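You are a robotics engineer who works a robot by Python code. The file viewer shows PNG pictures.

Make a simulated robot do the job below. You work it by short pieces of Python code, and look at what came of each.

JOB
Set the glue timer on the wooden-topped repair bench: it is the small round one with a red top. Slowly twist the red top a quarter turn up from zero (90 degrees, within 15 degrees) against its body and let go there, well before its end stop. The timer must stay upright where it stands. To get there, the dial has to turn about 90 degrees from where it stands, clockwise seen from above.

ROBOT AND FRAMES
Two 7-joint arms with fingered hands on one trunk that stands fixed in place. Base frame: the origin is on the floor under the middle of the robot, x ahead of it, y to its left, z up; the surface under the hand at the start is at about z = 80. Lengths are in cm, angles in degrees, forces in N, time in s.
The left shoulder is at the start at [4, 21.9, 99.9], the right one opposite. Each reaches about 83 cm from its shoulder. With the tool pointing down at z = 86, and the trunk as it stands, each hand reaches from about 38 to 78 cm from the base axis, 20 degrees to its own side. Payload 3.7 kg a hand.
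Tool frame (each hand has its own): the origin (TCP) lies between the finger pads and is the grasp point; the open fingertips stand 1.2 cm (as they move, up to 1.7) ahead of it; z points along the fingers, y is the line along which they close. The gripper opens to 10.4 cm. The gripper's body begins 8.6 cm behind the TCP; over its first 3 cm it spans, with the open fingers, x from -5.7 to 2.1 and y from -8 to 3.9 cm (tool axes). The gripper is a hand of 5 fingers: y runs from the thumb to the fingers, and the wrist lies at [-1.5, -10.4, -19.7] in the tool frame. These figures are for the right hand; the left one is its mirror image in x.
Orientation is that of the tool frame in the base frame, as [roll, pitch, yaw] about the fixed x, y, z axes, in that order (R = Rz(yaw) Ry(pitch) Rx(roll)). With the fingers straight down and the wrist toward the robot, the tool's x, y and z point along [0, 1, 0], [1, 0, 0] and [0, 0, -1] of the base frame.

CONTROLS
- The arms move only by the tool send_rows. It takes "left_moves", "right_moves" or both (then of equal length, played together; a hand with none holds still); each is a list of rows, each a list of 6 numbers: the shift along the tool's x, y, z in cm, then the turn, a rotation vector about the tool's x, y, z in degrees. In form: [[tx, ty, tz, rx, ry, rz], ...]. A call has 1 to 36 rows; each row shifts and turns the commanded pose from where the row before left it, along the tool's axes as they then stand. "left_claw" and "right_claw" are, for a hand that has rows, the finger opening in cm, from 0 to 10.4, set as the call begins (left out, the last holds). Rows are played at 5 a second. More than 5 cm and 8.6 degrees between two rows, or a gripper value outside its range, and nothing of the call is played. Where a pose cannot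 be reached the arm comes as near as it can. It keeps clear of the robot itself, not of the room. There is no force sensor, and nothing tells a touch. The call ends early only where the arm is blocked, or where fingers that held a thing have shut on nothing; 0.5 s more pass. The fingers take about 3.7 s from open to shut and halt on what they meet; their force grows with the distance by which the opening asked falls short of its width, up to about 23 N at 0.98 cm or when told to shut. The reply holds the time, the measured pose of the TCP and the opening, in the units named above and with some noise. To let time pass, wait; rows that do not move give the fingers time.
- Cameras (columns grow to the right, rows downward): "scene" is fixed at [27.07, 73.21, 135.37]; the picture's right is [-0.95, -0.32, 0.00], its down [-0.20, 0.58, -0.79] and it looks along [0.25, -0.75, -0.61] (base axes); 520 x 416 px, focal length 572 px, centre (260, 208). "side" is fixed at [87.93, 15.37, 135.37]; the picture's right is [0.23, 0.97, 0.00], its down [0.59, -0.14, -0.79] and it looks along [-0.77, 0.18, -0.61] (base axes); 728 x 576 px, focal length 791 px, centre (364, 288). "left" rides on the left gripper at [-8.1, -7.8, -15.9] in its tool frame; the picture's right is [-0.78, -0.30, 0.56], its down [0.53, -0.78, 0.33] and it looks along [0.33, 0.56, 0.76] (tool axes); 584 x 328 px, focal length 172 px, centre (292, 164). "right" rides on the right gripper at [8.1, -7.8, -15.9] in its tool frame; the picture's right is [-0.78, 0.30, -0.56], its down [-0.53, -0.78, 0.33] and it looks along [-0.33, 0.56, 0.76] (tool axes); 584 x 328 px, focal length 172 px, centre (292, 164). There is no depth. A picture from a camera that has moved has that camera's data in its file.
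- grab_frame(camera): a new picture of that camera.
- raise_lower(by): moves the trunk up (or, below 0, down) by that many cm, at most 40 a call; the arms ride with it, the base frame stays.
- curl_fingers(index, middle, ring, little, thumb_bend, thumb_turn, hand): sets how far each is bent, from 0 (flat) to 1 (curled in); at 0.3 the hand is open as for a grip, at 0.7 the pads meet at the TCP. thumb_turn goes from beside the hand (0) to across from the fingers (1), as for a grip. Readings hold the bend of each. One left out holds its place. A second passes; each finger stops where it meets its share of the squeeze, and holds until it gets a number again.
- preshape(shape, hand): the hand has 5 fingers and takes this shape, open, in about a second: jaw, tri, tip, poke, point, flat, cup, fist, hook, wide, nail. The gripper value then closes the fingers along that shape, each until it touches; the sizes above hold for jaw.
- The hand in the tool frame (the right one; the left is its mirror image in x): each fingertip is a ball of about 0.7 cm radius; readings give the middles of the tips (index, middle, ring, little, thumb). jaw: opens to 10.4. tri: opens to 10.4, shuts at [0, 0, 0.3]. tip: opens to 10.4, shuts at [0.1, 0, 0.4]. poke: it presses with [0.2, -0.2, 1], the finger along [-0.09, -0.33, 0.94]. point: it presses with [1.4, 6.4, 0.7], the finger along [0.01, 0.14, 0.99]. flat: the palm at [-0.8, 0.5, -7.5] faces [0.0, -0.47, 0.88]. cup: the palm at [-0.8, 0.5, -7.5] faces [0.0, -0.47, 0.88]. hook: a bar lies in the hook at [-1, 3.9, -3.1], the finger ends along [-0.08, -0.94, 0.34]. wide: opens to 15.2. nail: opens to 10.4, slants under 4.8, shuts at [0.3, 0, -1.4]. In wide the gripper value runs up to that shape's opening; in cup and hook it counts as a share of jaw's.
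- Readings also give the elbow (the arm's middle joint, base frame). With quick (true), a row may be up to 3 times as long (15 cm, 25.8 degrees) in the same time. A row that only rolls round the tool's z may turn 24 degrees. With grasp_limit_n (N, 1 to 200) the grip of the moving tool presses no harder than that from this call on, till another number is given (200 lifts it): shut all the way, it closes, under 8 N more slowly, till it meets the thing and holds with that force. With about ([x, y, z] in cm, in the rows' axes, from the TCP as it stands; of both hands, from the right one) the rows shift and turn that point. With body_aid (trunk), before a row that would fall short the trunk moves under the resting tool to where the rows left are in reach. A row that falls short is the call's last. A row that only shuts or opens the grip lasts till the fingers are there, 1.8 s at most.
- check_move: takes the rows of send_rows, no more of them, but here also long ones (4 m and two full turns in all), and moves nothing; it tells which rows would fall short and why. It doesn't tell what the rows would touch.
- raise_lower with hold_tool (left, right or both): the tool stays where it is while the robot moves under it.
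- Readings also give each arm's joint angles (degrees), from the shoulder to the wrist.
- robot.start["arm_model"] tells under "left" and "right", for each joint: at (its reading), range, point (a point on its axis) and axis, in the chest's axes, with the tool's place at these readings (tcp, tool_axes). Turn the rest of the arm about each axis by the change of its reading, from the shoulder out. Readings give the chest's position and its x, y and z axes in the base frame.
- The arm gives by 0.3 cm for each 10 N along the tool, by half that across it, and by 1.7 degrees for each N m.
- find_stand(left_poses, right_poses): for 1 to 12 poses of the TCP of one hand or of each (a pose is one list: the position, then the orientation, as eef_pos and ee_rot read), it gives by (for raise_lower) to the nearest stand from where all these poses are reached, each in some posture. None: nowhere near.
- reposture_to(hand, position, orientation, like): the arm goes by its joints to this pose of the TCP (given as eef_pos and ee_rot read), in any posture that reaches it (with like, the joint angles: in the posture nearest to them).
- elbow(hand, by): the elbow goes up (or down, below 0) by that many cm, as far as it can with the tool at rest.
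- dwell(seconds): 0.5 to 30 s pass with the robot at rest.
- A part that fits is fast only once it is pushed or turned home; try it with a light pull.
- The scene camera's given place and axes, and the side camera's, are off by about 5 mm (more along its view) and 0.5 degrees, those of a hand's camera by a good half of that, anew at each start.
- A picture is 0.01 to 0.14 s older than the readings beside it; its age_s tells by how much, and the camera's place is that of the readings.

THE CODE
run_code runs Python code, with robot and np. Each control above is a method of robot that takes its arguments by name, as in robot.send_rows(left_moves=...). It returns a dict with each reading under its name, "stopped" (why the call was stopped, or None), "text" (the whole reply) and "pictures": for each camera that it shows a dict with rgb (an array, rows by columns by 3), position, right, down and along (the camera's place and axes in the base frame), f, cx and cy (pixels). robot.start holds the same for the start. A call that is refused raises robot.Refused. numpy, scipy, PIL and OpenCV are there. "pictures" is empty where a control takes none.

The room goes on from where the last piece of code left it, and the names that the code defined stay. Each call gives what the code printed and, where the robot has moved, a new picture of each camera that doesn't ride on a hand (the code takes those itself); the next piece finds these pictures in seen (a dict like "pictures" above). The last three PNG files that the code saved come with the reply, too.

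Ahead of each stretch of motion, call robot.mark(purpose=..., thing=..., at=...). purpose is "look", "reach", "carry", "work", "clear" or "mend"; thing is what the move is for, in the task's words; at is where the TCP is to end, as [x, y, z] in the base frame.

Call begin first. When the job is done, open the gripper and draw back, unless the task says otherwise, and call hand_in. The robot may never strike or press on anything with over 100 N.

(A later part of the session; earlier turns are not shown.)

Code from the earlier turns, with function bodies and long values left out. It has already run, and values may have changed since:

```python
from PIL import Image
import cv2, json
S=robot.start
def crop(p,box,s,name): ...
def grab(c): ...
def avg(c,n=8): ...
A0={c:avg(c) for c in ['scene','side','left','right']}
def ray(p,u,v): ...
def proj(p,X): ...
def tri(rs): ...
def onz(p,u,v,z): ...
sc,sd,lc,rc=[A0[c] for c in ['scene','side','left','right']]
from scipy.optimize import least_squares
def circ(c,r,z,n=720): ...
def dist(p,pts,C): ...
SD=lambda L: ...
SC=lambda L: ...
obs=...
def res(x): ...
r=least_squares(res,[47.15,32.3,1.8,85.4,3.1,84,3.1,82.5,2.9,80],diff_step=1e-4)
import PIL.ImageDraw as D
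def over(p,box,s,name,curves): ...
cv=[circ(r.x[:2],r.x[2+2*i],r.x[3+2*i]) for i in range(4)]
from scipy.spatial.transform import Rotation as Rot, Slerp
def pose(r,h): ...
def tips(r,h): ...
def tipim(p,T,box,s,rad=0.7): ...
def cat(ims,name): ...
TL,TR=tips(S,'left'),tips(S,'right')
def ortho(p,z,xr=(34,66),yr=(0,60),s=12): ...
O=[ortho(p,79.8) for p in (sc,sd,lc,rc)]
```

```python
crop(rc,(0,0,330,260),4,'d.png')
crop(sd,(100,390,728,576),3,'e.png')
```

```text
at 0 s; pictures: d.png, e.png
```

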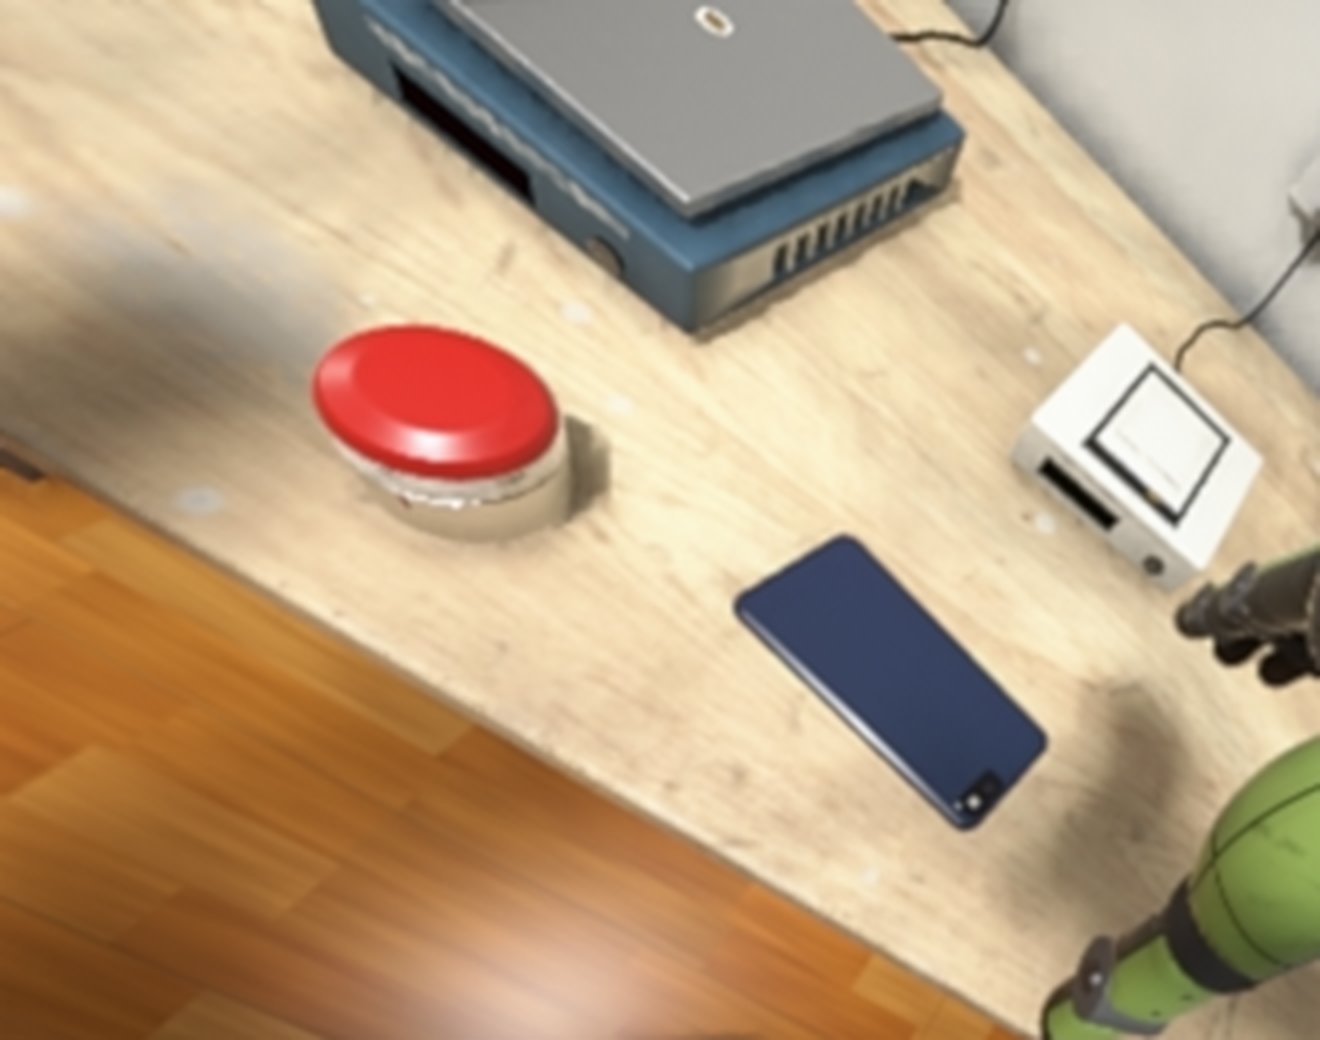

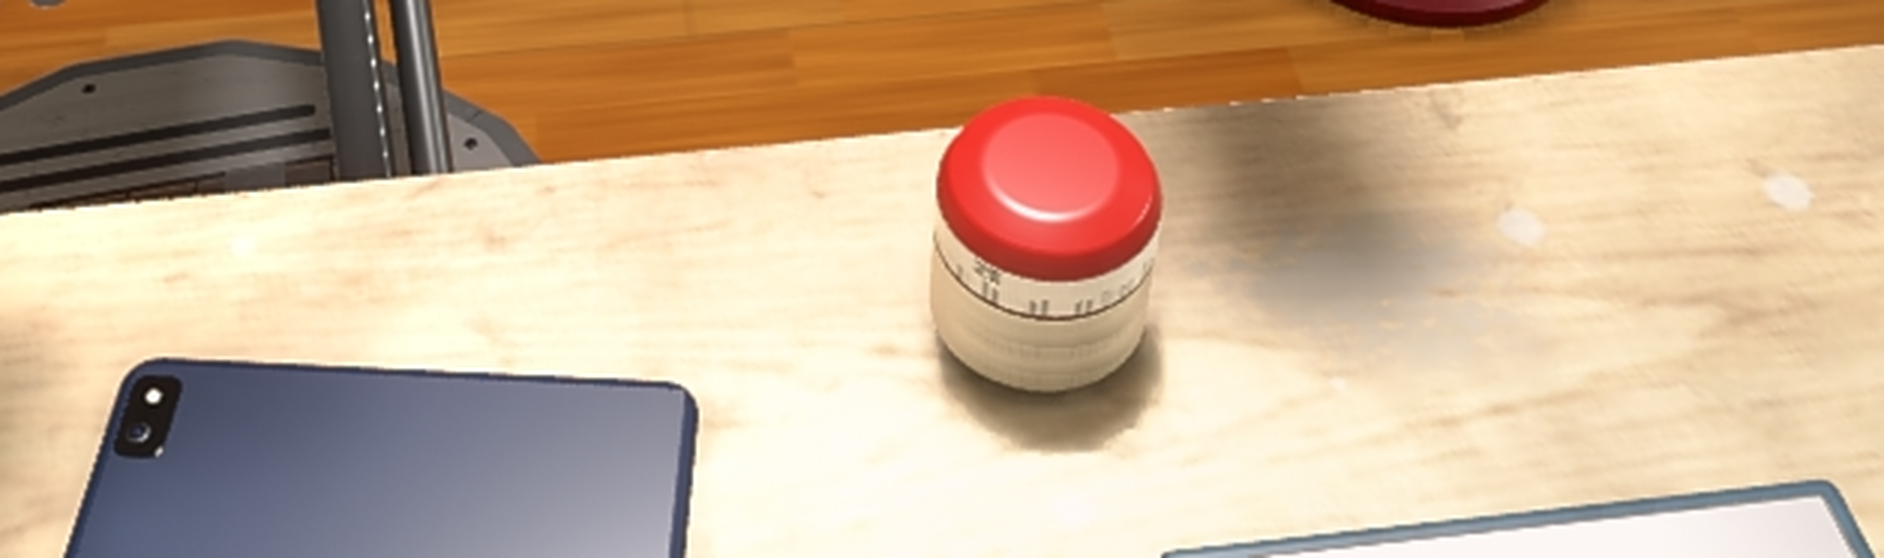

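```python
fc={'scene':lambda u,v:(u/4,130+v/4),'left':lambda u,v:(250+u/5,v/5),'right':lambda u,v:(u/4,v/4),'side':lambda u,v:(100+u/3,390+v/3)}
F=[(1,dict(scene=(964,1036),left=(477,902),right=(198,499))),
(1,dict(scene=(512,863),left=(378,674),right=(577,313))),
(1,dict(scene=(660,788),right=(620,405),side=(1072,506))),
(1,dict(scene=(667,357),left=(708,328),right=(1045,522))),
(1,dict(scene=(312,401),left=(490,318),right=(1033,356))),
(1,dict(scene=(1258,460),left=(1125,588),right=(871,878),side=(241,245))),
(1,dict(scene=(597,1028),right=(367,299),side=(1338,384))),
(1,dict(left=(263,910),side=(1521,227),right=(6,201))),
(1,dict(left=(148,971),side=(1788,191))),
(0,dict(scene=(1144,380),left=(1087,457),right=(974,802),side=(153,396))),
(0,dict(scene=(728,205),left=(837,179),right=(1153,565))),
(0,dict(scene=(581,254),left=(645,243),right=(1083,443))),
(0,dict(scene=(692,152),left=(809,127),right=(1176,527))),
(0,dict(scene=(352,188),left=(558,153),right=(1153,362))),
(0,dict(scene=(473,91),left=(695,45),right=(1232,440))),
(0,dict(left=(195,494),right=(714,21))),
]
cams=['scene','side','left','right']
def adj(p,d):
    q=dict(p);B=np.stack([p['right'],p['down'],p['along']],1)
    q['position']=p['position']+B@d[:3];B2=B@Rot.from_rotvec(np.radians(d[3:])).as_matrix()
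    q['right'],q['down'],q['along']=B2.T;return q
def redcont(p,c):
    im=p['rgb'].astype(np.float32);s=6
    u,v=proj(p,c)[0].astype(int);w=int(5.2*p['f']/((c-p['position'])@p['along'])*1.3)
    u0,v0=max(u-w,0),max(v-w,0)
    sub=cv2.resize(im[v0:v+w,u0:u+w],None,fx=s,fy=s,interpolation=cv2.INTER_CUBIC)
    m=((sub[...,0]-sub[...,1]>85)&(sub[...,1]-sub[...,2]<35)).astype(np.uint8)
    cs,_=cv2.findContours(m,cv2.RETR_EXTERNAL,cv2.CHAIN_APPROX_NONE);cc=max(cs,key=cv2.contourArea)[:,0]
    return (cc+0.5)/s+[u0,v0]
ang=np.linspace(0,2*np.pi,16,endpoint=False);DIR=np.stack([np.cos(ang),np.sin(ang)])
sup={c:(redcont(A0[c],np.array([47.1,32.3,85]))@DIR).max(0) for c in cams}
X0=[tri([ray(A0[c],*fc[c](*uv)) for c,uv in f.items()])[0] for _,f in F]
# finger tip ends (visual ball centres) : camera, hand, idx, pixel
FT=[('side','left',0,(450+310/5,50+697/5)),('side','left',4,(450+92/5,50+356/5)),('side','right',0,((1333-750)/5,250+660/5)),
('scene','left',4,(215+742/4,150+474/4)),('scene','right',0,(250+(930-840)/5,30+414/5)),
('left','left',0,(220+385/6,120+207/6)),('left','left',2,(220+261/6,120+277/6)),('left','left',4,(220+558/6,120+803/6)),
('right','right',0,(244+(1048-720)/6,120+209/6)),('right','right',2,(244+(1172-720)/6,120+283/6)),('right','right',4,(244+(863-720)/6,120+812/6))]
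def res(x):
    d=x[:24].reshape(4,6);zt=x[24];t=x[25:37];X=x[38:].reshape(-1,3)
    C={c:adj(A0[c],d[i]) for i,c in enumerate(cams)};o=[]
    for i in range(4):
        k=1 if i<2 else .6
        o+=list(d[i]/(k*np.array([.35,.35,.6,.35,.35,.35])))
    for (on,f),Xi in zip(F,X):
        for c,uv in f.items(): o+=list((proj(C[c],Xi)[0]-fc[c](*uv))/0.4)
        if on:o.append((Xi[2]-zt)/0.02)
    for i,(k,(a,b)) in enumerate(obs.items()):
        for c,pts in (('side',a),('scene',b)):
            for q in pts:o.append((np.linalg.norm(onz(C[c],*q,t[3+2*i])[:2]-t[:2])-t[2+2*i])/0.07)
    cap=np.vstack([circ(t[:2],t[2],t[3],90),circ(t[:2],t[4],t[5],120),circ(t[:2],t[10],t[11],120)])
    for c in cams:o+=list(((proj(C[c],cap)@DIR).max(0)-sup[c])/0.7)
    for c,h,i,uv in FT:
        T=(TL if h=='left' else TR)[i]+x[37]*np.array([-.25 if i==4 else .1,0,-1]);o+=list((proj(C[c],T)[0]-uv)/1.3)
    return np.array(o)
x0=np.r_[np.zeros(24),79.8,r.x,2.9,85,0.2,np.ravel(X0)]
B=least_squares(res,x0,loss='soft_l1')
cov=np.linalg.inv(B.jac.T@B.jac);sdv=np.sqrt(np.diag(cov))
np.set_printoptions(suppress=True,precision=2,linewidth=150)
print(B.x[:24].reshape(4,6));print('table',B.x[24],sdv[24]);print(B.x[25:38]);print(sdv[25:38]);print(np.sqrt(np.mean(B.fun**2)),np.abs(B.fun).max())
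CAL={c:B.x[:24].reshape(4,6)[i] for i,c in enumerate(cams)};ZT=B.x[24];tt=B.x[25:37]
C0={c:adj(A0[c],CAL[c]) for c in cams}
print('edge',onz(C0['side'],100,390+213/3,ZT),onz(C0['side'],728,390+44/3,ZT))
print(B.x[38:].reshape(-1,3))
print('pointer',tri([ray(C0['left'],320+575/16,120+598/16),ray(C0['right'],65+36.2,70+55.5),ray(C0['scene'],160+680/9,280+485/9)]))
```

```text
[[-0.12  0.14  0.71  0.36  0.17  0.18]
 [-0.07 -0.27  0.14 -0.1   0.19 -0.22]
 [ 0.31 -0.05  0.43 -0.11  0.26 -0.02]
 [ 0.15 -0.02  0.52 -0.05 -0.31 -0.06]]
table 79.88815142611766 0.2604822152537778
[47.16 32.29  1.9  85.92  3.01 84.86  3.13 83.38  3.07 80.08  2.89 85.44  0.21]
[0.07 0.07 0.03 0.24 0.03 0.24 0.06 0.26 0.07 0.28 0.05 0.26 0.2 ]
0.553158302247571 2.544857751142247
edge [37.03  3.2  79.89] [43.36 62.16 79.89]
[[41.66 36.72 79.89]
 [56.68 35.27 79.89]
 [53.66 31.21 79.9 ]
 [63.03 11.53 79.89]
 [74.62 18.16 79.89]
 [39.83 10.15 79.88]
 [51.57 39.71 79.88]
 [47.63 47.25 79.89]
 [48.16 55.77 79.89]
 [44.98  7.58 80.35]
 [63.39  4.58 82.43]
 [65.45 12.65 85.05]
 [64.46  5.15 85.18]
 [75.97 11.46 85.  ]
 [74.88  4.   85.23]
 [70.57 38.37 87.25]]
pointer (array([44.12, 31.67, 82.68]), [np.float64(0.01946192444624673), np.float64(0.008612212369756336), np.float64(0.012059749937832553)])
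at 0 s; pictures: none, as the robot has not moved
```

```python
CT=np.array([47.16,32.29])
def Rhold(psi,p,roll=0):
    R0=np.array([[0,0,-1],[0,1,0],[1,0,0]]).T  # x down, y left, z ahead
    return (Rot.from_euler('z',psi,degrees=True)*Rot.from_euler('y',p,degrees=True)*Rot.from_euler('x',roll,degrees=True)).as_matrix()@R0
def Rtop(th): return Rot.from_euler('xyz',[180,0,90+th],degrees=True).as_matrix()
def rows_of(p0,R0,poses):
    out=[]
    for p,R in poses:
        out.append([float(a) for a in np.r_[R0.T@(p-p0),np.degrees(Rot.from_matrix(R0.T@R).as_rotvec())]]);p0,R0=p,R
    return out
def bez(pts,t):
    pts=[np.array(q,float) for q in pts]
    while len(pts)>1: pts=[a*(1-t)+b*t for a,b in zip(pts,pts[1:])]
    return pts[0]
def ease(t): return 0.35*t+0.65*(3*t*t-2*t**3)
def path(pts,R0,R1,n,rend=1.0):
    sl=Slerp([0,1],Rot.from_matrix([R0,R1]))
    return [(bez(pts,ease(t)),sl(min(1,ease(min(1,t/rend)))).as_matrix()) for t in np.arange(1,n+1)/n]
AM=S['arm_model'];CH=np.array(S['chest position'])
def fk(h,q):
    m=AM[h];pts=np.array(m['point']+[m['tcp']]);ax=np.array(m['axis']);R=np.array(m['tool_axes']).T
    for i in range(7):
        Q=Rot.from_rotvec(ax[i]/np.linalg.norm(ax[i])*np.radians(q[i]-m['at'][i])).as_matrix()
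        pts[i+1:]=(pts[i+1:]-pts[i])@Q.T+pts[i];ax[i+1:]=ax[i+1:]@Q.T;R=Q@R
    return pts+CH,R
def ik(h,p,R,q0,w=0.01):
    rg=np.array(AM[h]['range'])
    def f(q):
        P_,R_=fk(h,q);return np.r_[P_[-1]-p,np.degrees(Rot.from_matrix(R_.T@R).as_rotvec())*.3,w*(q-q0)]
    s=least_squares(f,np.clip(q0,rg[:,0]+.01,rg[:,1]-.01),bounds=(rg[:,0],rg[:,1]));return s.x,np.linalg.norm(s.fun[:6])
pR,RR=pose(S,'right');pL,RL=pose(S,'left')
RH=Rhold(22,11,3);print(RH)
pH=np.r_[CT,81.9]-0.7*RH[:,2]
pPre=pH-7*RH[:,2]+[0,0,1.5]
PR=path([pR,[38,22,97],pPre],RR,RH,22)+path([pPre,pH],RH,RH,6)
q=np.array(S['right_joint angles'])
for i,(p,R) in enumerate(PR):
    q,e=ik('right',p,R,q)
    if i%3==0:print(i,p,q.round(0),round(e,2),'elb',fk('right',q)[0][3],'wr',fk('right',q)[0][5],'cam',p+R@[8.1,-7.8,-15.9])
print(robot.check_move(right_moves=rows_of(pR,RR,PR))['text'])
pG=np.r_[CT,85.2]
PL=path([pL,pG+[0,0,18],pG],RL,Rtop(-40),12)+path([pG,pG],Rtop(-40),Rtop(-135),10)
q=np.array(S['left_joint angles'])
for i,(p,R) in enumerate(PL):
    q,e=ik('left',p,R,q)
    if i%2==1:print(i,p,q.round(0),round(e,2),'elb',fk('left',q)[0][3])
print(robot.check_move(left_moves=rows_of(pL,RL,PL))['text'])
```

```text
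[[-0.2  -0.36  0.91]
 [-0.02  0.93  0.37]
 [-0.98  0.05 -0.19]]
0 [41.79  8.12 99.41] [ 115.    4.  -79.   97. -103.  101.  -92.] 0.0 elb [ 32.63 -22.15 113.54] wr [ 30.9    6.66 118.9 ] cam [ 33.35  16.26 114.96]
3 [41.08 10.93 98.77] [ 116.   -0.  -82.   99. -108.   98.  -96.] 0.0 elb [ 32.21 -19.76 114.23] wr [ 27.94   9.17 116.79] cam [ 29.44  18.73 112.3 ]
6 [40.27 14.77 97.48] [ 118.   -6.  -87.  102. -118.   93. -101.] 0.0 elb [ 31.49 -16.66 114.84] wr [ 24.39  11.76 112.95] cam [ 24.72  20.9  107.47]
9 [39.65 18.91 95.44] [ 120.  -11.  -94.  105. -130.   86. -107.] 0.0 elb [ 30.65 -13.63 115.01] wr [ 21.72  13.34 107.61] cam [ 21.12  21.54 100.82]
12 [39.4  22.77 92.71] [ 120.  -16. -104.  107. -146.   77. -112.] 0.0 elb [ 29.98 -11.09 114.58] wr [ 21.    13.67 101.62] cam [20.07 20.51 93.49]
15 [39.51 25.94 89.62] [ 120.  -20. -114.  106. -163.   69. -114.] 0.0 elb [ 29.66  -9.15 113.54] wr [22.25 13.27 96.1 ] cam [21.64 18.68 86.93]
18 [39.84 28.21 86.76] [ 119.  -23. -117.  102. -164.   58. -125.] 2.34 elb [ 29.29  -7.83 112.96] wr [23.68 14.57 94.83] cam [24.56 17.06 82.15]
21 [40.15 29.46 84.87] [ 115.  -23. -117.   98. -164.   51. -138.] 3.77 elb [ 30.18  -7.83 111.04] wr [24.88 15.58 94.14] cam [26.94 16.18 79.56]
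24 [43.34 30.75 83.45] [  91.  -12. -103.   90. -164.   41. -172.] 3.83 elb [ 34.49 -13.08 100.11] wr [30.62 15.29 93.61] cam [30.12 17.46 78.14]
27 [46.52 32.03 82.03] [  90.  -15. -105.   80. -164.   34. -172.] 3.86 elb [ 34.1  -11.83  99.44] wr [33.88 16.62 92.18] cam [33.31 18.75 76.73]
right hand would fall short: row 17, 18, 19, 20, 21, 22, 23, 24, 25, 26, 27, 28 (row 17: the arm would meet the robot's body; short by 1.0 cm and 5.0 degrees; another posture of the arm reaches the last pose; with body_aid the robot looks for a place from which the rows are in reach)
right fingertips at the last pose, as now bent (base frame): [[44.5, 37.5, 81.8], [44.9, 37.7, 83.4], [44.9, 37.5, 85.2], [43.5, 36.7, 87.0], [48.8, 26.6, 81.8]]
1 [ 36.02  37.66 104.46] [ -5. 100.  48. 113. 102. -92.  27.] 0.0 elb [  5.82  52.93 106.96]
3 [ 40.03  35.72 102.67] [-12. 105.  47. 109. 104. -80.  20.] 0.0 elb [  7.35  52.23 109.13]
5 [43.67 33.97 99.16] [-22. 108.  46. 107. 107. -70.  11.] 0.0 elb [  9.41  51.62 110.05]
7 [46.03 32.84 94.15] [-31. 109.  45. 105. 110. -60.   0.] 0.0 elb [ 11.26  51.4  109.54]
9 [47.   32.37 88.85] [-39. 109.  44. 105. 112. -53. -11.] 0.0 elb [ 12.51  51.43 108.33]
11 [47.16 32.29 85.2 ] [-44. 109.  44. 104. 113. -49. -18.] 0.0 elb [ 13.17  51.48 107.37]
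13 [47.16 32.29 85.2 ] [-50. 111.  48.  98. 125. -54. -38.] 0.01 elb [ 14.43  51.12 107.13]
15 [47.16 32.29 85.2 ] [-58. 116.  55.  87. 137. -67. -66.] 0.01 elb [ 17.5   49.83 107.12]
17 [47.16 32.29 85.2 ] [-65. 124.  59.  75. 143. -83. -90.] 0.01 elb [ 21.62  47.39 107.19]
19 [47.16 32.29 85.2 ] [ -66.  132.   55.   65.  146.  -96. -111.] 0.01 elb [ 25.04  44.29 108.17]
21 [47.16 32.29 85.2 ] [ -66.  137.   52.   61.  146. -102. -124.] 0.01 elb [ 26.75  42.28 108.82]
every row is in reach
left fingertips at the last pose, as now bent (base frame): [[42.6, 28.5, 85.0], [43.7, 27.3, 84.9], [44.9, 26.0, 85.3], [46.1, 25.2, 87.2], [51.3, 36.4, 85.1]]
at 0 s; pictures: scene, side
```

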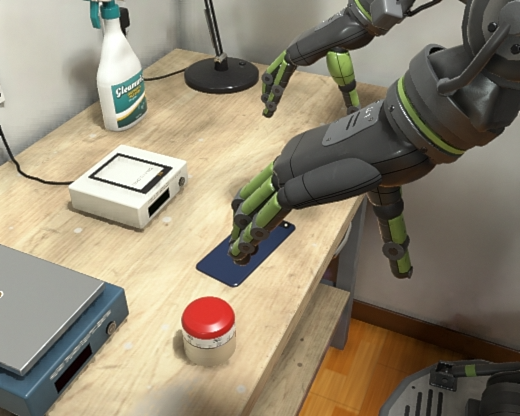

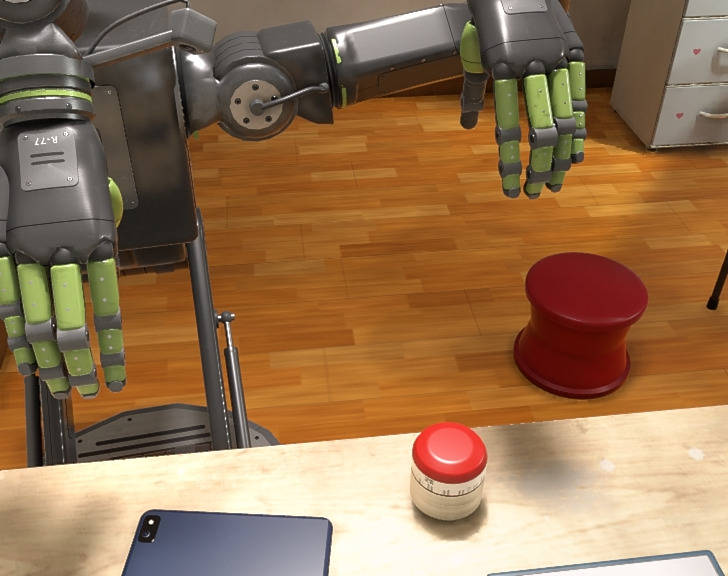

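```python
qR0=np.array(S['right_joint angles'])
def ik_e(h,p,R,q0,ez):
    rg=np.array(AM[h]['range'])
    def f(q):
        P_,R_=fk(h,q);return np.r_[P_[-1]-p,np.degrees(Rot.from_matrix(R_.T@R).as_rotvec())*.3,0.05*(P_[3][2]-ez),0.0003*(q-q0)]
    s=least_squares(f,np.clip(q0,rg[:,0]+.01,rg[:,1]-.01),bounds=(rg[:,0],rg[:,1]));return s.x,np.linalg.norm(s.fun[:6])
for psi in (10,22):
  RH=Rhold(psi,11,3);pH=np.r_[CT,81.9]-0.7*RH[:,2]
  for nm,p in (('hold',pH),('pre',pH-4*RH[:,2]+[0,0,7])):
    for ez in (86,92,98,104,110):
      for seed in ([80,0,-90,80,-20,-30,30],[90,-15,-105,80,-150,34,-150]):
        q,e=ik_e('right',p,RH,np.array(seed,float),ez)
        if e<.2:print(psi,nm,ez,q.round(0),round(e,2),fk('right',q)[0][3])
```

```text
10 hold 86 [ 62. -17. -90.  80. -16. -49.  -1.] 0.0 [ 30.34 -10.86  86.  ]
10 hold 92 [  75.  -18. -102.   80.  -11.  -52.   16.] 0.0 [ 32.46 -10.24  92.  ]
10 hold 98 [  88.  -22. -114.   80.   -6.  -54.   32.] 0.0 [32.69 -8.43 98.  ]
10 hold 104 [  91.  -23. -117.   80.   -4.  -54.   37.] 0.04 [32.45 -7.8  99.58]
10 hold 110 [  91.  -23. -117.   80.   -4.  -54.   37.] 0.08 [32.45 -7.81 99.72]
10 pre 86 [ 61. -18. -80.  92.  -8. -60. -17.] 0.0 [29.96 -9.96 86.01]
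10 pre 92 [ 75. -17. -89.  92.  -3. -62.  -2.] 0.0 [ 32.6  -10.59  92.  ]
10 pre 98 [ 87. -18. -98.  92.   1. -62.  13.] 0.0 [ 33.47 -10.25  98.  ]
10 pre 104 [  99.  -20. -106.   92.    6.  -61.   28.] 0.0 [ 32.73  -9.04 104.  ]
10 pre 110 [ 108.  -23. -112.   92.    9.  -60.   38.] 0.02 [ 31.3   -7.76 107.82]
22 hold 86 [ 63. -10. -88.  82.  -9. -33.  -8.] 0.0 [ 31.51 -14.23  86.01]
22 hold 92 [  76.  -11. -101.   82.  -14.  -36.   16.] 0.0 [ 33.66 -13.77  92.  ]
22 hold 98 [  88.  -15. -113.   82.  -16.  -40.   36.] 0.0 [ 34.09 -11.98  98.  ]
22 hold 104 [ 100.  -22. -126.   82.  -16.  -44.   58.] 0.0 [ 32.56  -8.65 103.99]
22 hold 110 [ 102.  -23. -128.   82.  -16.  -45.   61.] 0.03 [ 32.11  -8.02 104.89]
22 pre 86 [ 63. -10. -78.  96.   3. -47. -25.] 0.0 [ 31.55 -14.37  86.01]
22 pre 92 [ 75.  -8. -88.  96.   1. -46.  -6.] 0.0 [ 34.01 -15.21  92.  ]
22 pre 98 [ 87.  -9. -98.  96.  -0. -46.  12.] 0.0 [ 34.9  -14.93  98.  ]
22 pre 104 [  99.  -12. -107.   96.   -2.  -46.   29.] 0.0 [ 34.36 -13.64 104.  ]
22 pre 110 [ 111.  -17. -117.   96.   -4.  -47.   49.] 0.0 [ 32.09 -11.12 109.99]
at 0 s; pictures: none, as the robot has not moved
```

```python
RH=Rhold(22,11,3);pH=np.r_[CT,81.9]-0.7*RH[:,2]
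pPre=pH-7*RH[:,2]+[0,0,6]
qP,e=ik_e('right',pPre,RH,np.array([80,0,-90,80,-20,-30,30.]),98);print(pPre,qP,e)
HP=np.array([[0,0,0],[.6,5.9,.3],[-2.8,6,0],[0,-6,.2],[8.1,-7.8,-15.9],[-3,11,-2]])
for t in np.linspace(0,1,11):
    P_,R_=fk('right',qR0+(qP-qR0)*t);print(round(t,1),*(P_[-1]+HP@R_.T).round(0))
print(TL)
```

```text
[40.15 29.46 89.37] [ 87.07  -8.39 -98.78 102.37  -1.53 -51.57  12.97] 2.2456909154089455e-05
0.0 [ 42.   7. 100.] [48.  8. 99.] [ 48.   5. 100.] [36.  7. 99.] [ 34.  15. 116.] [ 53.   4. 102.]
0.1 [37. 14. 96.] [43. 15. 95.] [43. 11. 94.] [31. 14. 97.] [ 33.  17. 115.] [48. 11. 95.]
0.2 [32. 19. 95.] [37. 21. 92.] [36. 18. 91.] [26. 19. 98.] [ 34.  18. 114.] [42. 17. 89.]
0.3 [27. 24. 96.] [31. 25. 92.] [30. 23. 90.] [ 23.  23. 100.] [ 35.  19. 113.] [34. 22. 87.]
0.4 [24. 28. 98.] [26. 29. 93.] [24. 27. 92.] [ 22.  27. 104.] [ 37.  19. 110.] [27. 27. 87.]
0.5 [ 24.  30. 101.] [24. 33. 95.] [21. 31. 95.] [ 23.  29. 107.] [ 38.  18. 106.] [22. 31. 89.]
0.6 [ 25.  32. 103.] [24. 35. 98.] [21. 34. 98.] [ 27.  30. 108.] [ 38.  18. 101.] [19. 34. 93.]
0.7 [ 29.  34. 103.] [26. 37. 99.] [ 24.  36. 100.] [ 33.  31. 107.] [37. 17. 95.] [20. 37. 96.]
0.8 [ 34.  34. 100.] [30. 38. 98.] [ 28.  37. 100.] [ 38.  30. 103.] [34. 17. 91.] [24. 39. 98.]
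0.9 [38. 32. 96.] [34. 37. 94.] [34. 37. 98.] [41. 28. 96.] [31. 16. 87.] [29. 40. 97.]
1.0 [40. 29. 89.] [38. 35. 89.] [39. 35. 92.] [43. 24. 89.] [27. 16. 84.] [35. 39. 93.]
[[ 39.02  38.39 104.69]
 [ 39.13  40.07 104.61]
 [ 39.21  41.77 105.01]
 [ 38.95  43.31 106.93]
 [ 27.34  39.   104.79]]
at 0 s; pictures: none, as the robot has not moved
```

```python
def ik_m(h,p,R,q0):
    rg=np.array(AM[h]['range'])
    def f(q):
        P_,R_=fk(h,q);m=np.minimum(q-rg[:,0],rg[:,1]-q)
        return np.r_[P_[-1]-p,np.degrees(Rot.from_matrix(R_.T@R).as_rotvec())*.3,0.02*np.exp(-np.clip(m,-12,99)/6)+0.002*np.maximum(-12-m,0)]
    s=least_squares(f,q0);q=s.x;return q,np.linalg.norm(s.fun[:6]),np.minimum(q-rg[:,0],rg[:,1]-q).min()
for dz in (0,-8,-15):
 for psi in (20,30,40,50):
  for p_ in (11,20):
    RH=Rhold(psi,p_,3);pH=np.r_[CT,81.9-dz]-0.7*RH[:,2]
    q,e,m=ik_m('right',pH,RH,np.array([95,-15,-110,80,-150,34,-150.]))
    cam=pH+RH@[8.1,-7.8,-15.9]+[0,0,dz]
    print(dz,psi,p_,q.round(0),round(e,2),round(m),'elb',(fk('right',q)[0][3]+[0,0,dz]).round(0),'cam',cam.round(1),round(37.03+(cam[1]-3.2)*.1074-cam[0],1))
for dz in (0,-8,-15):
  for th in (-40,-110,-130):
    q,e,m=ik_m('left',np.r_[CT,85.2-dz],Rtop(th),np.array([-50,111,48,98,125,-54,-38.]));print(dz,th,q.round(0),round(e,2),round(m))
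```

```text
0 20 11 [ 102.  -24. -128.   82. -193.   46. -121.] 0.0 -29 elb [ 32.  -8. 105.] cam [32.8 19.2 76.7] 5.9
0 20 20 [  76.  -12.  -95.   82. -175.   37. -177.] 0.02 -11 elb [ 34. -13.  92.] cam [32.3 19.  79.6] 6.4
0 30 11 [  72.   -7.  -95.   82. -191.   23. -175.] 0.0 -27 elb [ 34. -16.  90.] cam [35.3 17.  76.7] 3.2
0 30 20 [  80.   -8.  -99.   81. -172.   23. -178.] 0.01 -8 elb [ 35. -15.  94.] cam [34.8 16.7 79.6] 3.7
0 40 11 [  73.   -5.  -95.   78. -190.    7. -176.] 0.0 -26 elb [ 34. -17.  90.] cam [38.2 15.1 76.7] 0.1
0 40 20 [  84.   -7. -103.   77. -170.    7. -177.] 0.0 -6 elb [ 35. -16.  96.] cam [37.7 14.8 79.6] 0.6
0 50 11 [  77.   -5.  -98.   72. -168.  -10. -194.] 0.0 -22 elb [ 35. -17.  93.] cam [41.3 13.8 76.7] -3.1
0 50 20 [  87.   -7. -106.   71. -168.  -10. -177.] 0.0 -5 elb [ 35. -16.  98.] cam [40.9 13.4 79.6] -2.8
-8 20 11 [  87.  -12.  -97.   87. -179.   41. -170.] 0.0 -15 elb [ 35. -13.  90.] cam [32.8 19.2 76.7] 5.9
-8 20 20 [  97.  -13. -100.   85. -163.   37. -166.] 0.0 1 elb [ 34. -13.  95.] cam [32.3 19.  79.6] 6.4
-8 30 11 [  79.   -7.  -89.   86. -171.   27. -189.] 0.01 -17 elb [ 35. -16.  86.] cam [35.3 17.  76.7] 3.2
-8 30 20 [  97.   -9. -102.   84. -163.   23. -169.] 0.0 1 elb [ 35. -15.  95.] cam [34.8 16.7 79.6] 3.7
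-8 40 11 [  86.   -4.  -95.   83. -173.   10. -180.] 0.01 -9 elb [ 35. -18.  90.] cam [38.2 15.1 76.7] 0.1
-8 40 20 [  99.   -7. -104.   80. -162.    6. -170.] 0.0 2 elb [ 35. -16.  96.] cam [37.7 14.8 79.6] 0.6
-8 50 11 [  89.   -4.  -98.   76. -171.   -7. -180.] 0.01 -8 elb [ 35. -18.  91.] cam [41.3 13.8 76.7] -3.1
-8 50 20 [ 100.   -7. -108.   74. -162.  -11. -171.] 0.0 1 elb [ 35. -16.  97.] cam [40.9 13.4 79.6] -2.8
-15 20 11 [ 100.  -12.  -95.   87. -167.   40. -169.] 0.0 -3 elb [ 34. -14.  90.] cam [32.8 19.2 76.7] 5.9
-15 20 20 [ 114.  -14. -104.   84. -152.   32. -158.] 0.0 9 elb [ 32. -13.  97.] cam [32.3 19.  79.6] 6.4
-15 30 11 [  98.   -7.  -95.   87. -167.   26. -172.] 0.0 -3 elb [ 35. -16.  89.] cam [35.3 17.  76.7] 3.2
-15 30 20 [ 113.  -10. -105.   84. -154.   18. -161.] 0.0 10 elb [ 33. -15.  96.] cam [34.8 16.7 79.6] 3.7
-15 40 11 [  99.   -4.  -97.   84. -166.    9. -174.] 0.0 -2 elb [ 35. -18.  90.] cam [38.2 15.1 76.7] 0.1
-15 40 20 [ 112.   -7. -107.   80. -156.    2. -163.] 0.0 8 elb [ 33. -16.  96.] cam [37.7 14.8 79.6] 0.6
-15 50 11 [ 100.   -4.  -99.   77. -166.   -8. -174.] 0.0 -2 elb [ 35. -18.  90.] cam [41.3 13.8 76.7] -3.1
-15 50 20 [ 112.   -7. -110.   73. -156.  -14. -165.] 0.0 7 elb [ 33. -16.  96.] cam [40.9 13.4 79.6] -2.8
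0 -40 [-34. 115.  27. 104. 122. -42. -23.] 0.0 32
0 -110 [ -58.  132.   42.   70.  155.  -86. -106.] 0.0 8
0 -130 [ -61.  139.   40.   63.  155.  -97. -124.] 0.0 5
-8 -40 [-31. 114.  39.  99. 123. -56. -19.] 0.0 33
-8 -110 [-55. 132.  51.  65. 152. -97. -98.] 0.0 11
-8 -130 [ -57.  140.   48.   57.  153. -108. -118.] 0.0 7
-15 -40 [-33. 116.  51.  92. 124. -68. -18.] 0.0 31
-15 -110 [ -52.  136.   57.   56.  152. -107.  -95.] 0.0 8
-15 -130 [ -52.  146.   44.   47.  159. -117. -118.] 0.0 -2
at 0 s; pictures: none, as the robot has not moved
```

```python
sdL=lambda u,v:ray(C0['side'],450+u/5,50+v/5); scL=lambda u,v:ray(C0['scene'],215+u/4,150+v/4)
sdR=lambda u,v:ray(C0['side'],(u-750)/5,250+v/5); scR=lambda u,v:ray(C0['scene'],250+(u-840)/5,30+v/5)
hL=lambda u,v:ray(C0['left'],220+u/6,120+v/6); hR=lambda u,v:ray(C0['right'],244+(u-720)/6,120+v/6)
for n,rs in dict(lMCP=[sdL(630,25),scL(283,195)],lPIP=[sdL(640,280),scL(178,325)],lDIP=[sdL(637,418),scL(128,385)],rMCP=[sdL(540,70),scL(265,125)],rPIP=[sdL(575,380),scL(112,280)],mMCP=[sdL(425,100),scL(262,70)],mPIP=[sdL(470,435),scL(97,213)],tIP=[sdL(110,255),scL(722,388),hL(490,765)],tMCP=[scL(693,235),hL(315,665)]).items():
    X,e=tri(rs);print(n,(RL.T@(X-pL))*[-1,1,1],np.round(e,2))
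for n,rs in dict(iMCP=[sdR(1260,20),scR(1045,150)],iPIP=[sdR(1288,355),scR(982,297)],iDIP=[sdR(1310,545),scR(945,380)],mPIP=[sdR(1115,440),scR(927,240)],mDIP=[sdR(1165,630),scR(917,340)],tMCP=[scR(1325,275),hR(1105,675)],tbulge=[scR(1292,170),hR(1235,540)]).items():
    X,e=tri(rs);print(n,(RR.T@(X-pR)),np.round(e,2))
for dz in (-14,-17,-20):
  for psi,p_ in ((25,12),(25,15)):
    RH=Rhold(psi,p_,3);pH=np.r_[CT,81.9-dz]-0.9*RH[:,2]
    PR=path([pR,[41,22,102],pH-6*RH[:,2]+[0,0,1.5]],RR,RH,18)+path([pH-6*RH[:,2]+[0,0,1.5],pH],RH,RH,4)
    print(dz,psi,p_,robot.check_move(right_moves=rows_of(pR,RR,PR))['text'].split('\n')[0][:220])
  pG=np.r_[CT,85.2-dz]
  PL=path([pL,pG+[0,0,8],pG],RL,Rtop(-25),10)+[(pG,Rtop(-25-5*i)) for i in range(1,22)]
  print(dz,robot.check_move(left_moves=rows_of(pL,RL,PL))['text'].split('\n')[0][:220])
```

```text
lMCP [-5.09  1.91 -8.05] [0.07 0.07]
lPIP [-5.    3.74 -4.78] [0.06 0.06]
lDIP [-4.81  4.73 -2.99] [0.07 0.07]
rMCP [-3.19  2.83 -7.92] [0. 0.]
rPIP [-3.3   5.51 -4.1 ] [0.13 0.13]
mMCP [-1.23  3.4  -7.78] [0.1 0.1]
mPIP [-1.23  6.54 -3.93] [0.15 0.15]
tIP [ 0.1  -5.35 -1.6 ] [0.1  0.1  0.12]
tMCP [ 0.16 -4.19 -4.9 ] [0.08 0.08]
iMCP [ 1.18  2.82 -7.55] [0.05 0.05]
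iPIP [ 0.83  4.39 -3.36] [0.05 0.05]
iDIP [ 0.72  5.35 -0.88] [0.12 0.12]
mPIP [-1.01  6.41 -3.91] [0.14 0.14]
mDIP [-1.01  6.68 -0.99] [0.11 0.11]
tMCP [ 0.03 -4.14 -4.8 ] [0.01 0.01]
tbulge [ 1.09 -3.28 -7.85] [0. 0.]
-14 25 12 right hand would fall short: row 21, 22 (row 21: joint 5, 7 at its end (1 is at the shoulder); short by 2.1 cm and 1.0 degrees; another posture of the arm reaches the last pose; with body_aid the robot looks for a place 
-14 25 15 every row is in reach
-14 every row is in reach
-17 25 12 every row is in reach
-17 25 15 every row is in reach
-17 left hand would fall short: row 31 (row 31: joint 2, 5, 6 at its end (1 is at the shoulder); short by 0.1 cm and 4.0 degrees; the last pose is in reach with the trunk moved by 5.0 cm; with body_aid the robot looks for a 
-20 25 12 every row is in reach
-20 25 15 every row is in reach
-20 left hand would fall short: row 29, 30, 31 (row 29: joint 2, 5, 6 at its end (1 is at the shoulder); short by 0.2 cm and 5.0 degrees; the last pose is in reach with the trunk moved by 10.0 cm; with body_aid the robot loo
at 0 s; pictures: scene, side
```

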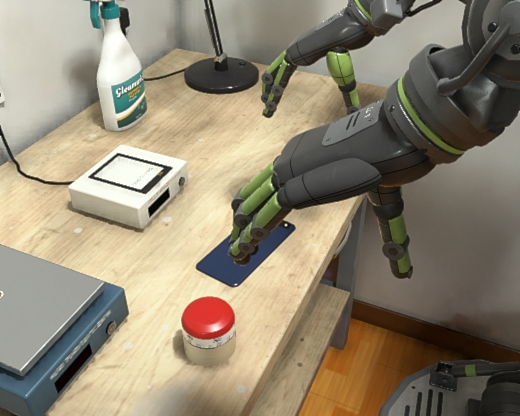

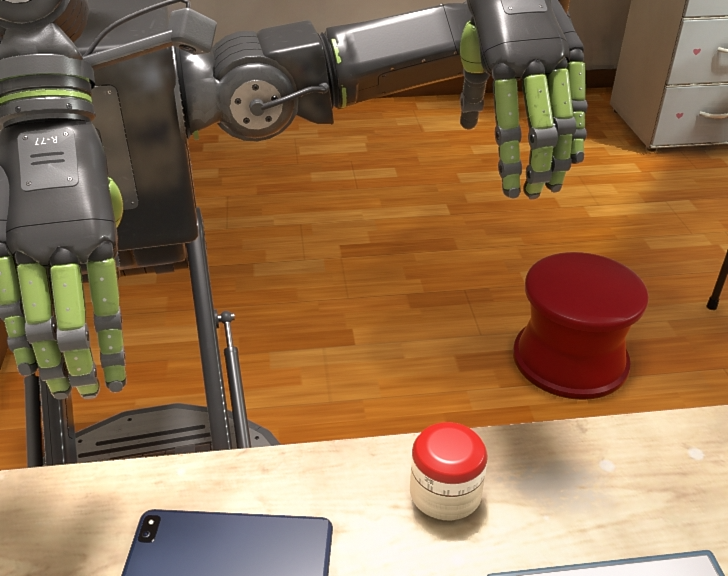

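```python
def seg(a,b,r,n=5): return [np.r_[np.array(a)*(1-t)+np.array(b)*t,r] for t in np.linspace(0,1,n)]
def model(flat,gap=10.4):
    k=(10.4-gap)/2;dz=0.5*min(k/2,1);o=[]
    M=[(1.2,2.8,-7.55),(-1.1,3.4,-7.8),(-3.2,2.8,-7.9),(-5.1,1.9,-8.05)]
    PI=[(.83,4.4-.4*k,-3.36+.2*k),(-1.1,6.5-.4*k,-3.9+.2*k),(-3.2,5.5,-4.1),(-5,3.74,-4.78)]
    T=[(.6,5.9-k,.5+dz),(-1.1,5.9-k,.6+dz),(-2.8,6,.2),(-4.3,5.7,-1.8)]
    for i in range(4):
        if flat and i>0:o+=seg(M[i],np.array(M[i])+np.array([0,.77,.63])*[0,9.3,8.8,7.4][i],.9,9)
        else:o+=seg(M[i],PI[i],1)+seg(PI[i],T[i],.8)
        o+=seg(M[i],(-1.5+(M[i][0]+1.9)*.5,-4,-12),1.6,7)
    o+=seg((.5,-3,-9),(.5,-3.5+.2*k,-6.5),1.9)+seg((.1,-4.15+.45*k,-4.85),(.1,-5.35+.8*k,-1.6+dz),1.05)+seg((.1,-5.35+.8*k,-1.6+dz),(0,-5.9+k,.45+dz),.8)
    o+=seg((-1.5,-5.5,-13),(-1.5,-10.4,-19.7),5)+[np.r_[8.1,-7.8,-15.9,2.5]]
    return np.array(o)
def place(m,p,R,left=False):
    q=m[:,:3]*([-1,1,1] if left else 1);return np.c_[p+q@R.T,m[:,3]]
def clr(a,b):
    d=np.linalg.norm(a[:,None,:3]-b[None,:,:3],axis=2)-a[:,None,3]-b[None,:,3];i,j=np.unravel_index(d.argmin(),d.shape);return round(d.min(),1),a[i,:3].round(1),b[j,:3].round(1)
RH=Rhold(24,16,3);pH=np.r_[CT,81.8]-0.9*RH[:,2]
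for th in range(-30,-131,-20):
    print(th,*[clr(place(model(1,6.2),pH,RH),place(model(0,g),np.r_[CT,85.4],Rtop(th),1)) for g in (6.1,8.5)])
m=place(model(1),pH,RH);ov=m[:,0]+m[:,3]>37.03+(m[:,1]-3.2)*.1074;print('lowest over bench',(m[ov,2]-m[ov,3]).min(),'cam',m[-1])
N=20
pR1=pH+[0,0,14+2.5];pL1=np.r_[CT,110.]
PR=path([pR,[45,18,99],pR1],RR,RH,N)
PL=path([pL,[40,36,109],pL1],RL,Rtop(-30),15);PL+=[PL[-1]]*(N-15)
print([clr(place(model(1),*a),place(model(0),*b,1))[0] for a,b in zip(PR,PL)])
rr,rl=rows_of(pR,RR,PR),rows_of(pL,RL,PL)
print(np.linalg.norm(np.array(rr)[:,3:],axis=1).max())
print(robot.check_move(right_moves=rr,left_moves=rl)['text'])
print(robot.check_move(right_moves=rows_of(pR,RR,PR+[(pR1-[0,0,i],RH) for i in range(1,9)]))['text'])
```

```text
-30 (np.float64(1.0), array([43. , 34.4, 82. ]), array([43.9, 34.2, 84.4])) (np.float64(0.6), array([41.1, 35.3, 88.6]), array([43.3, 34.4, 87.6]))
-50 (np.float64(1.2), array([43.9, 34.9, 81.8]), array([44.7, 35.2, 84.4])) (np.float64(1.2), array([41.3, 36.2, 88.5]), array([44.3, 35.6, 87.6]))
-70 (np.float64(0.7), array([46.8, 28.1, 82.1]), array([47.9, 28.6, 84.4])) (np.float64(1.2), array([46.8, 28.1, 82.1]), array([48.3, 27.4, 84.7]))
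-90 (np.float64(0.4), array([45.9, 27.9, 82.3]), array([46.6, 28.5, 84.4])) (np.float64(0.6), array([45.9, 27.9, 82.3]), array([46.6, 27.3, 84.7]))
-110 (np.float64(0.4), array([46.8, 28.1, 82.1]), array([46.9, 28.4, 84.3])) (np.float64(0.1), array([44.2, 27.4, 82.9]), array([44.9, 27.8, 84.7]))
-130 (np.float64(0.2), array([45.1, 27.6, 82.6]), array([45.6, 28.7, 84.3])) (np.float64(0.0), array([44.2, 27.4, 82.9]), array([44.8, 27.8, 84.6]))
lowest over bench 80.82721636478344 cam [33.26 18.04 78.26  2.5 ]
[np.float64(12.8), np.float64(12.1), np.float64(11.5), np.float64(11.2), np.float64(11.5), np.float64(12.4), np.float64(13.9), np.float64(11.5), np.float64(7.9), np.float64(4.7), np.float64(3.0), np.float64(2.5), np.float64(3.3), np.float64(4.4), np.float64(3.2), np.float64(2.4), np.float64(2.2), np.float64(2.3), np.float64(2.6), np.float64(2.8)]
8.34242311291666
every row is in reach
left fingertips at the last pose, as now bent (base frame): [[51.9, 28.8, 109.8], [52.8, 30.2, 109.7], [53.7, 31.6, 110.1], [54.2, 33.1, 112.0], [42.0, 35.2, 109.9]]
right fingertips at the last pose, as now bent (base frame): [[44.1, 37.3, 98.3], [44.6, 37.5, 99.9], [44.8, 37.5, 101.7], [43.6, 36.6, 103.6], [48.8, 26.5, 98.3]]
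right hand would fall short: row 27 (row 27: joint 5, 7 at its end (1 is at the shoulder); short by 1.1 cm and 1.0 degrees; another posture of the arm reaches the last pose; with body_aid the robot looks for a place from which the rows are in reach)
right fingertips at the last pose, as now bent (base frame): [[44.2, 37.3, 90.3], [44.7, 37.5, 91.9], [44.8, 37.5, 93.7], [43.6, 36.7, 95.6], [48.8, 26.6, 90.3]]
at 0 s; pictures: scene, side
```

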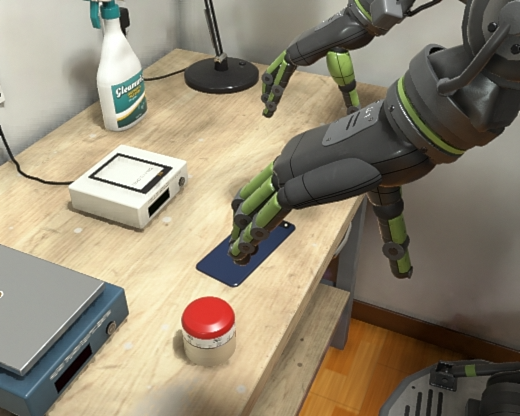

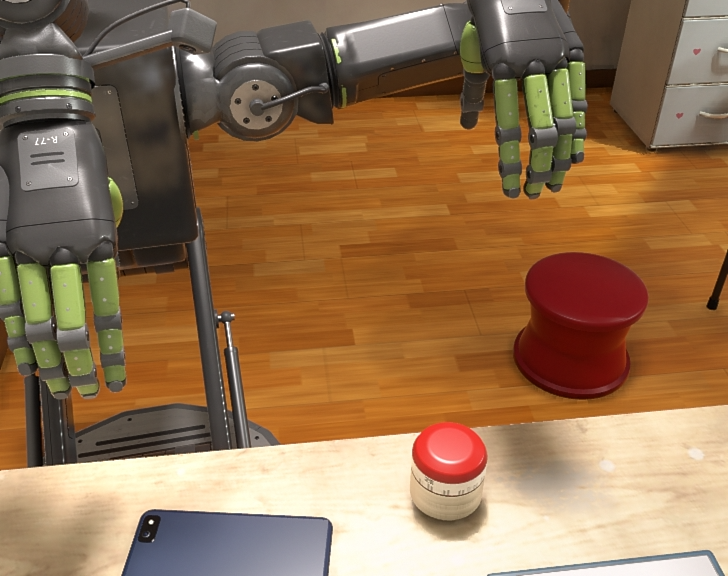

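```python
RH=Rhold(25,14,5);pH=np.r_[CT,81.65]-0.9*RH[:,2]
TH0=-20
for th in (-20,-40,-70,-90,-110,-115):
    print(th,*[clr(place(model(1,6.2),pH,RH),place(model(0,g),np.r_[CT,85.6],Rtop(th),1))[0] for g in (6.1,8.3)])
m=place(model(1),pH,RH);ov=m[:,0]+m[:,3]>37.03+(m[:,1]-3.2)*.1074;print('lowest over bench',(m[ov,2]-m[ov,3]).min(),'cam',m[-1])
N=22;DZ=15
pR1=pH+[0,0,DZ+2.5];pL1=np.r_[CT,111.]
PR=path([pR,[45,18,99.3],pR1],RR,RH,N)
PL=path([pL,[40,36,110],pL1],RL,Rtop(TH0),14);PL+=[PL[-1]]*(N-14)
print([float(clr(place(model(1),*a),place(model(0),*b,1))[0]) for a,b in zip(PR,PL)])
rr,rl=rows_of(pR,RR,PR),rows_of(pL,RL,PL)
print(np.linalg.norm(np.array(rr)[:,3:],axis=1).max())
print(robot.check_move(right_moves=rr,left_moves=rl)['text'])
print(robot.check_move(right_moves=rows_of(pR,RR,PR+[(pR1-[0,0,i],RH) for i in range(1,9)]))['text'])
```

```text
-20 1.2 0.5
-40 1.4 0.9
-70 1.2 1.6
-90 0.9 1.1
-110 0.9 0.7
-115 0.8 0.7
lowest over bench 80.45992046923993 cam [33.45 18.1  77.23  2.5 ]
[12.8, 12.1, 11.5, 11.2, 11.4, 12.2, 13.6, 13.5, 10.2, 7.2, 5.0, 4.3, 4.1, 5.0, 4.5, 3.7, 2.7, 2.3, 2.3, 2.5, 2.7, 2.9]
7.590276395041421
every row is in reach
left fingertips at the last pose, as now bent (base frame): [[52.4, 29.7, 110.8], [53.0, 31.2, 110.7], [53.7, 32.8, 111.1], [53.9, 34.3, 113.0], [41.6, 34.2, 110.9]]
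right fingertips at the last pose, as now bent (base frame): [[44.1, 37.2, 99.3], [44.6, 37.4, 100.9], [44.7, 37.3, 102.7], [43.4, 36.3, 104.6], [48.9, 26.5, 98.9]]
right hand would fall short: row 26, 28, 30 (row 26: joint 5, 7 at its end (1 is at the shoulder); short by 0.7 cm and 0.0 degrees; another posture of the arm reaches the last pose; with body_aid the robot looks for a place from which the rows are in reach)
right fingertips at the last pose, as now bent (base frame): [[44.1, 37.3, 91.3], [44.5, 37.4, 92.9], [44.6, 37.3, 94.7], [43.4, 36.4, 96.6], [48.8, 26.6, 90.9]]
at 0 s; pictures: scene, side
```

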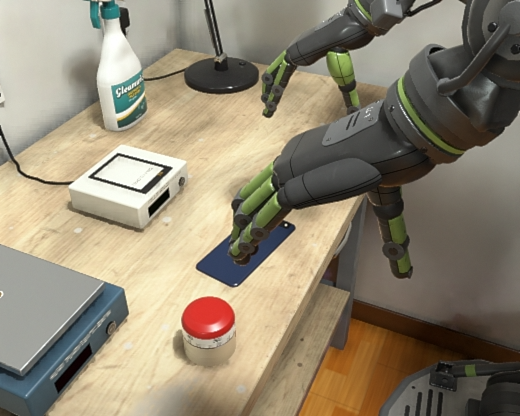

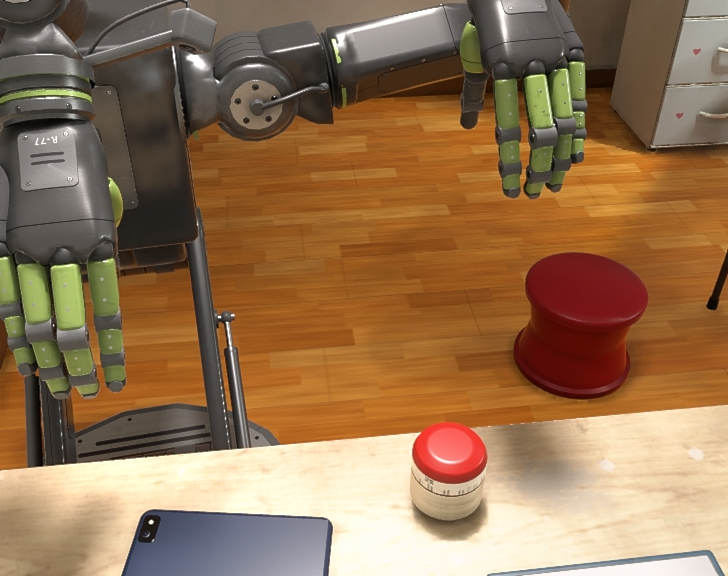

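```python
DZ=17
pR1=pH+[0,0,DZ+2.0];pL1=np.r_[CT,112.]
PR=path([pR,[45,18,99.8],pR1],RR,RH,N)
PL=path([pL,[40,36,111],pL1],RL,Rtop(TH0),14);PL+=[PL[-1]]*(N-14)
print([float(clr(place(model(1),*a),place(model(0,8.4),*b,1))[0]) for a,b in zip(PR,PL)])
rr,rl=rows_of(pR,RR,PR),rows_of(pL,RL,PL)
t=robot.check_move(right_moves=rr,left_moves=rl)['text'];print(t)
assert t.startswith('every row')
robot.mark(purpose='reach',thing='glue timer',at=[float(a) for a in pH])
r1=robot.curl_fingers(middle=0.02,ring=0.02,little=0.02,hand='right')
r1=robot.preshape(shape='tri',hand='left');print(r1['left_fingertips'],r1['right_fingertips'])
r1=robot.send_rows(right_moves=rr,left_moves=rl,left_claw=8.3);print(r1['text'])
cat([Image.fromarray(grab(c)['rgb']).resize((876,492),Image.LANCZOS) for c in ('left','right')],'a.png')
```

```text
[12.8, 12.1, 11.6, 11.4, 11.6, 12.5, 13.9, 13.9, 10.7, 7.7, 5.2, 4.0, 3.5, 4.2, 3.6, 2.7, 1.8, 1.5, 1.6, 1.9, 2.2, 2.4]
every row is in reach
left fingertips at the last pose, as now bent (base frame): [[52.4, 29.7, 111.8], [53.0, 31.2, 111.7], [53.7, 32.8, 112.1], [53.9, 34.3, 114.0], [41.6, 34.2, 111.9]]
right fingertips at the last pose, as now bent (base frame): [[44.1, 37.2, 100.8], [44.6, 37.4, 102.4], [44.6, 37.3, 104.2], [43.4, 36.4, 106.1], [48.8, 26.6, 100.4]]
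[[-0.78, 5.8, 0.33], [0.87, 5.85, 0.44], [2.52, -0.69, -5.11], [3.61, -0.88, -5.66], [-0.01, -5.87, 0.24]] [[0.64, 5.78, 0.35], [-1.05, 10.33, -1.75], [-3.27, 9.64, -2.07], [-5.23, 7.45, -3.22], [-0.05, -6.01, 0.07]]
clock: 8.5
left_eef_pos: [47.13, 32.17, 112.16]
left_ee_rot: [-179.9, 0.0, 70.0]
left_finger_gap: 8.51
left_shape: tri
left_bend: [0.38, 0.38, 0.95, 0.96, 0.37, 0.98]
left_fingertips: [[-0.85, 4.84, 0.37], [0.88, 4.88, 0.38], [2.5, -0.79, -5.6], [3.59, -0.8, -6.21], [0.05, -4.82, 0.36]]
left_joint angles: [-23.6, 127.9, 53.9, 81.4, 121.0, -78.6, 4.1]
left_elbow: [13.14, 45.98, 118.47]
right_eef_pos: [46.4, 31.83, 100.99]
right_ee_rot: [160.9, 75.1, -174.8]
right_finger_gap: 10.34
right_shape: fingers
right_bend: [0.3, 0.02, 0.02, 0.0, 0.31, 0.99]
right_fingertips: [[0.64, 5.78, 0.35], [-1.05, 10.33, -1.75], [-3.27, 9.64, -2.07], [-5.29, 7.59, -3.58], [-0.05, -6.01, 0.07]]
right_joint angles: [111.0, -9.0, -98.4, 87.4, -159.8, 30.4, -161.4]
right_elbow: [33.09, -15.13, 110.75]
left joints allow a turn about the tool's z of: [70.0, -90.0]
right joints allow a turn about the tool's z of: [0.0, -20.0]
trunk travel left (down, up): [-23.6, 23.5]
chest position: [0.1, 0.23, 99.88]
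chest axes: [[1.0, 0.0, -0.0011], [0.0, 1.0, -0.0024], [0.0011, 0.0024, 1.0]]
at 8 s; pictures: scene, side, a.png
```

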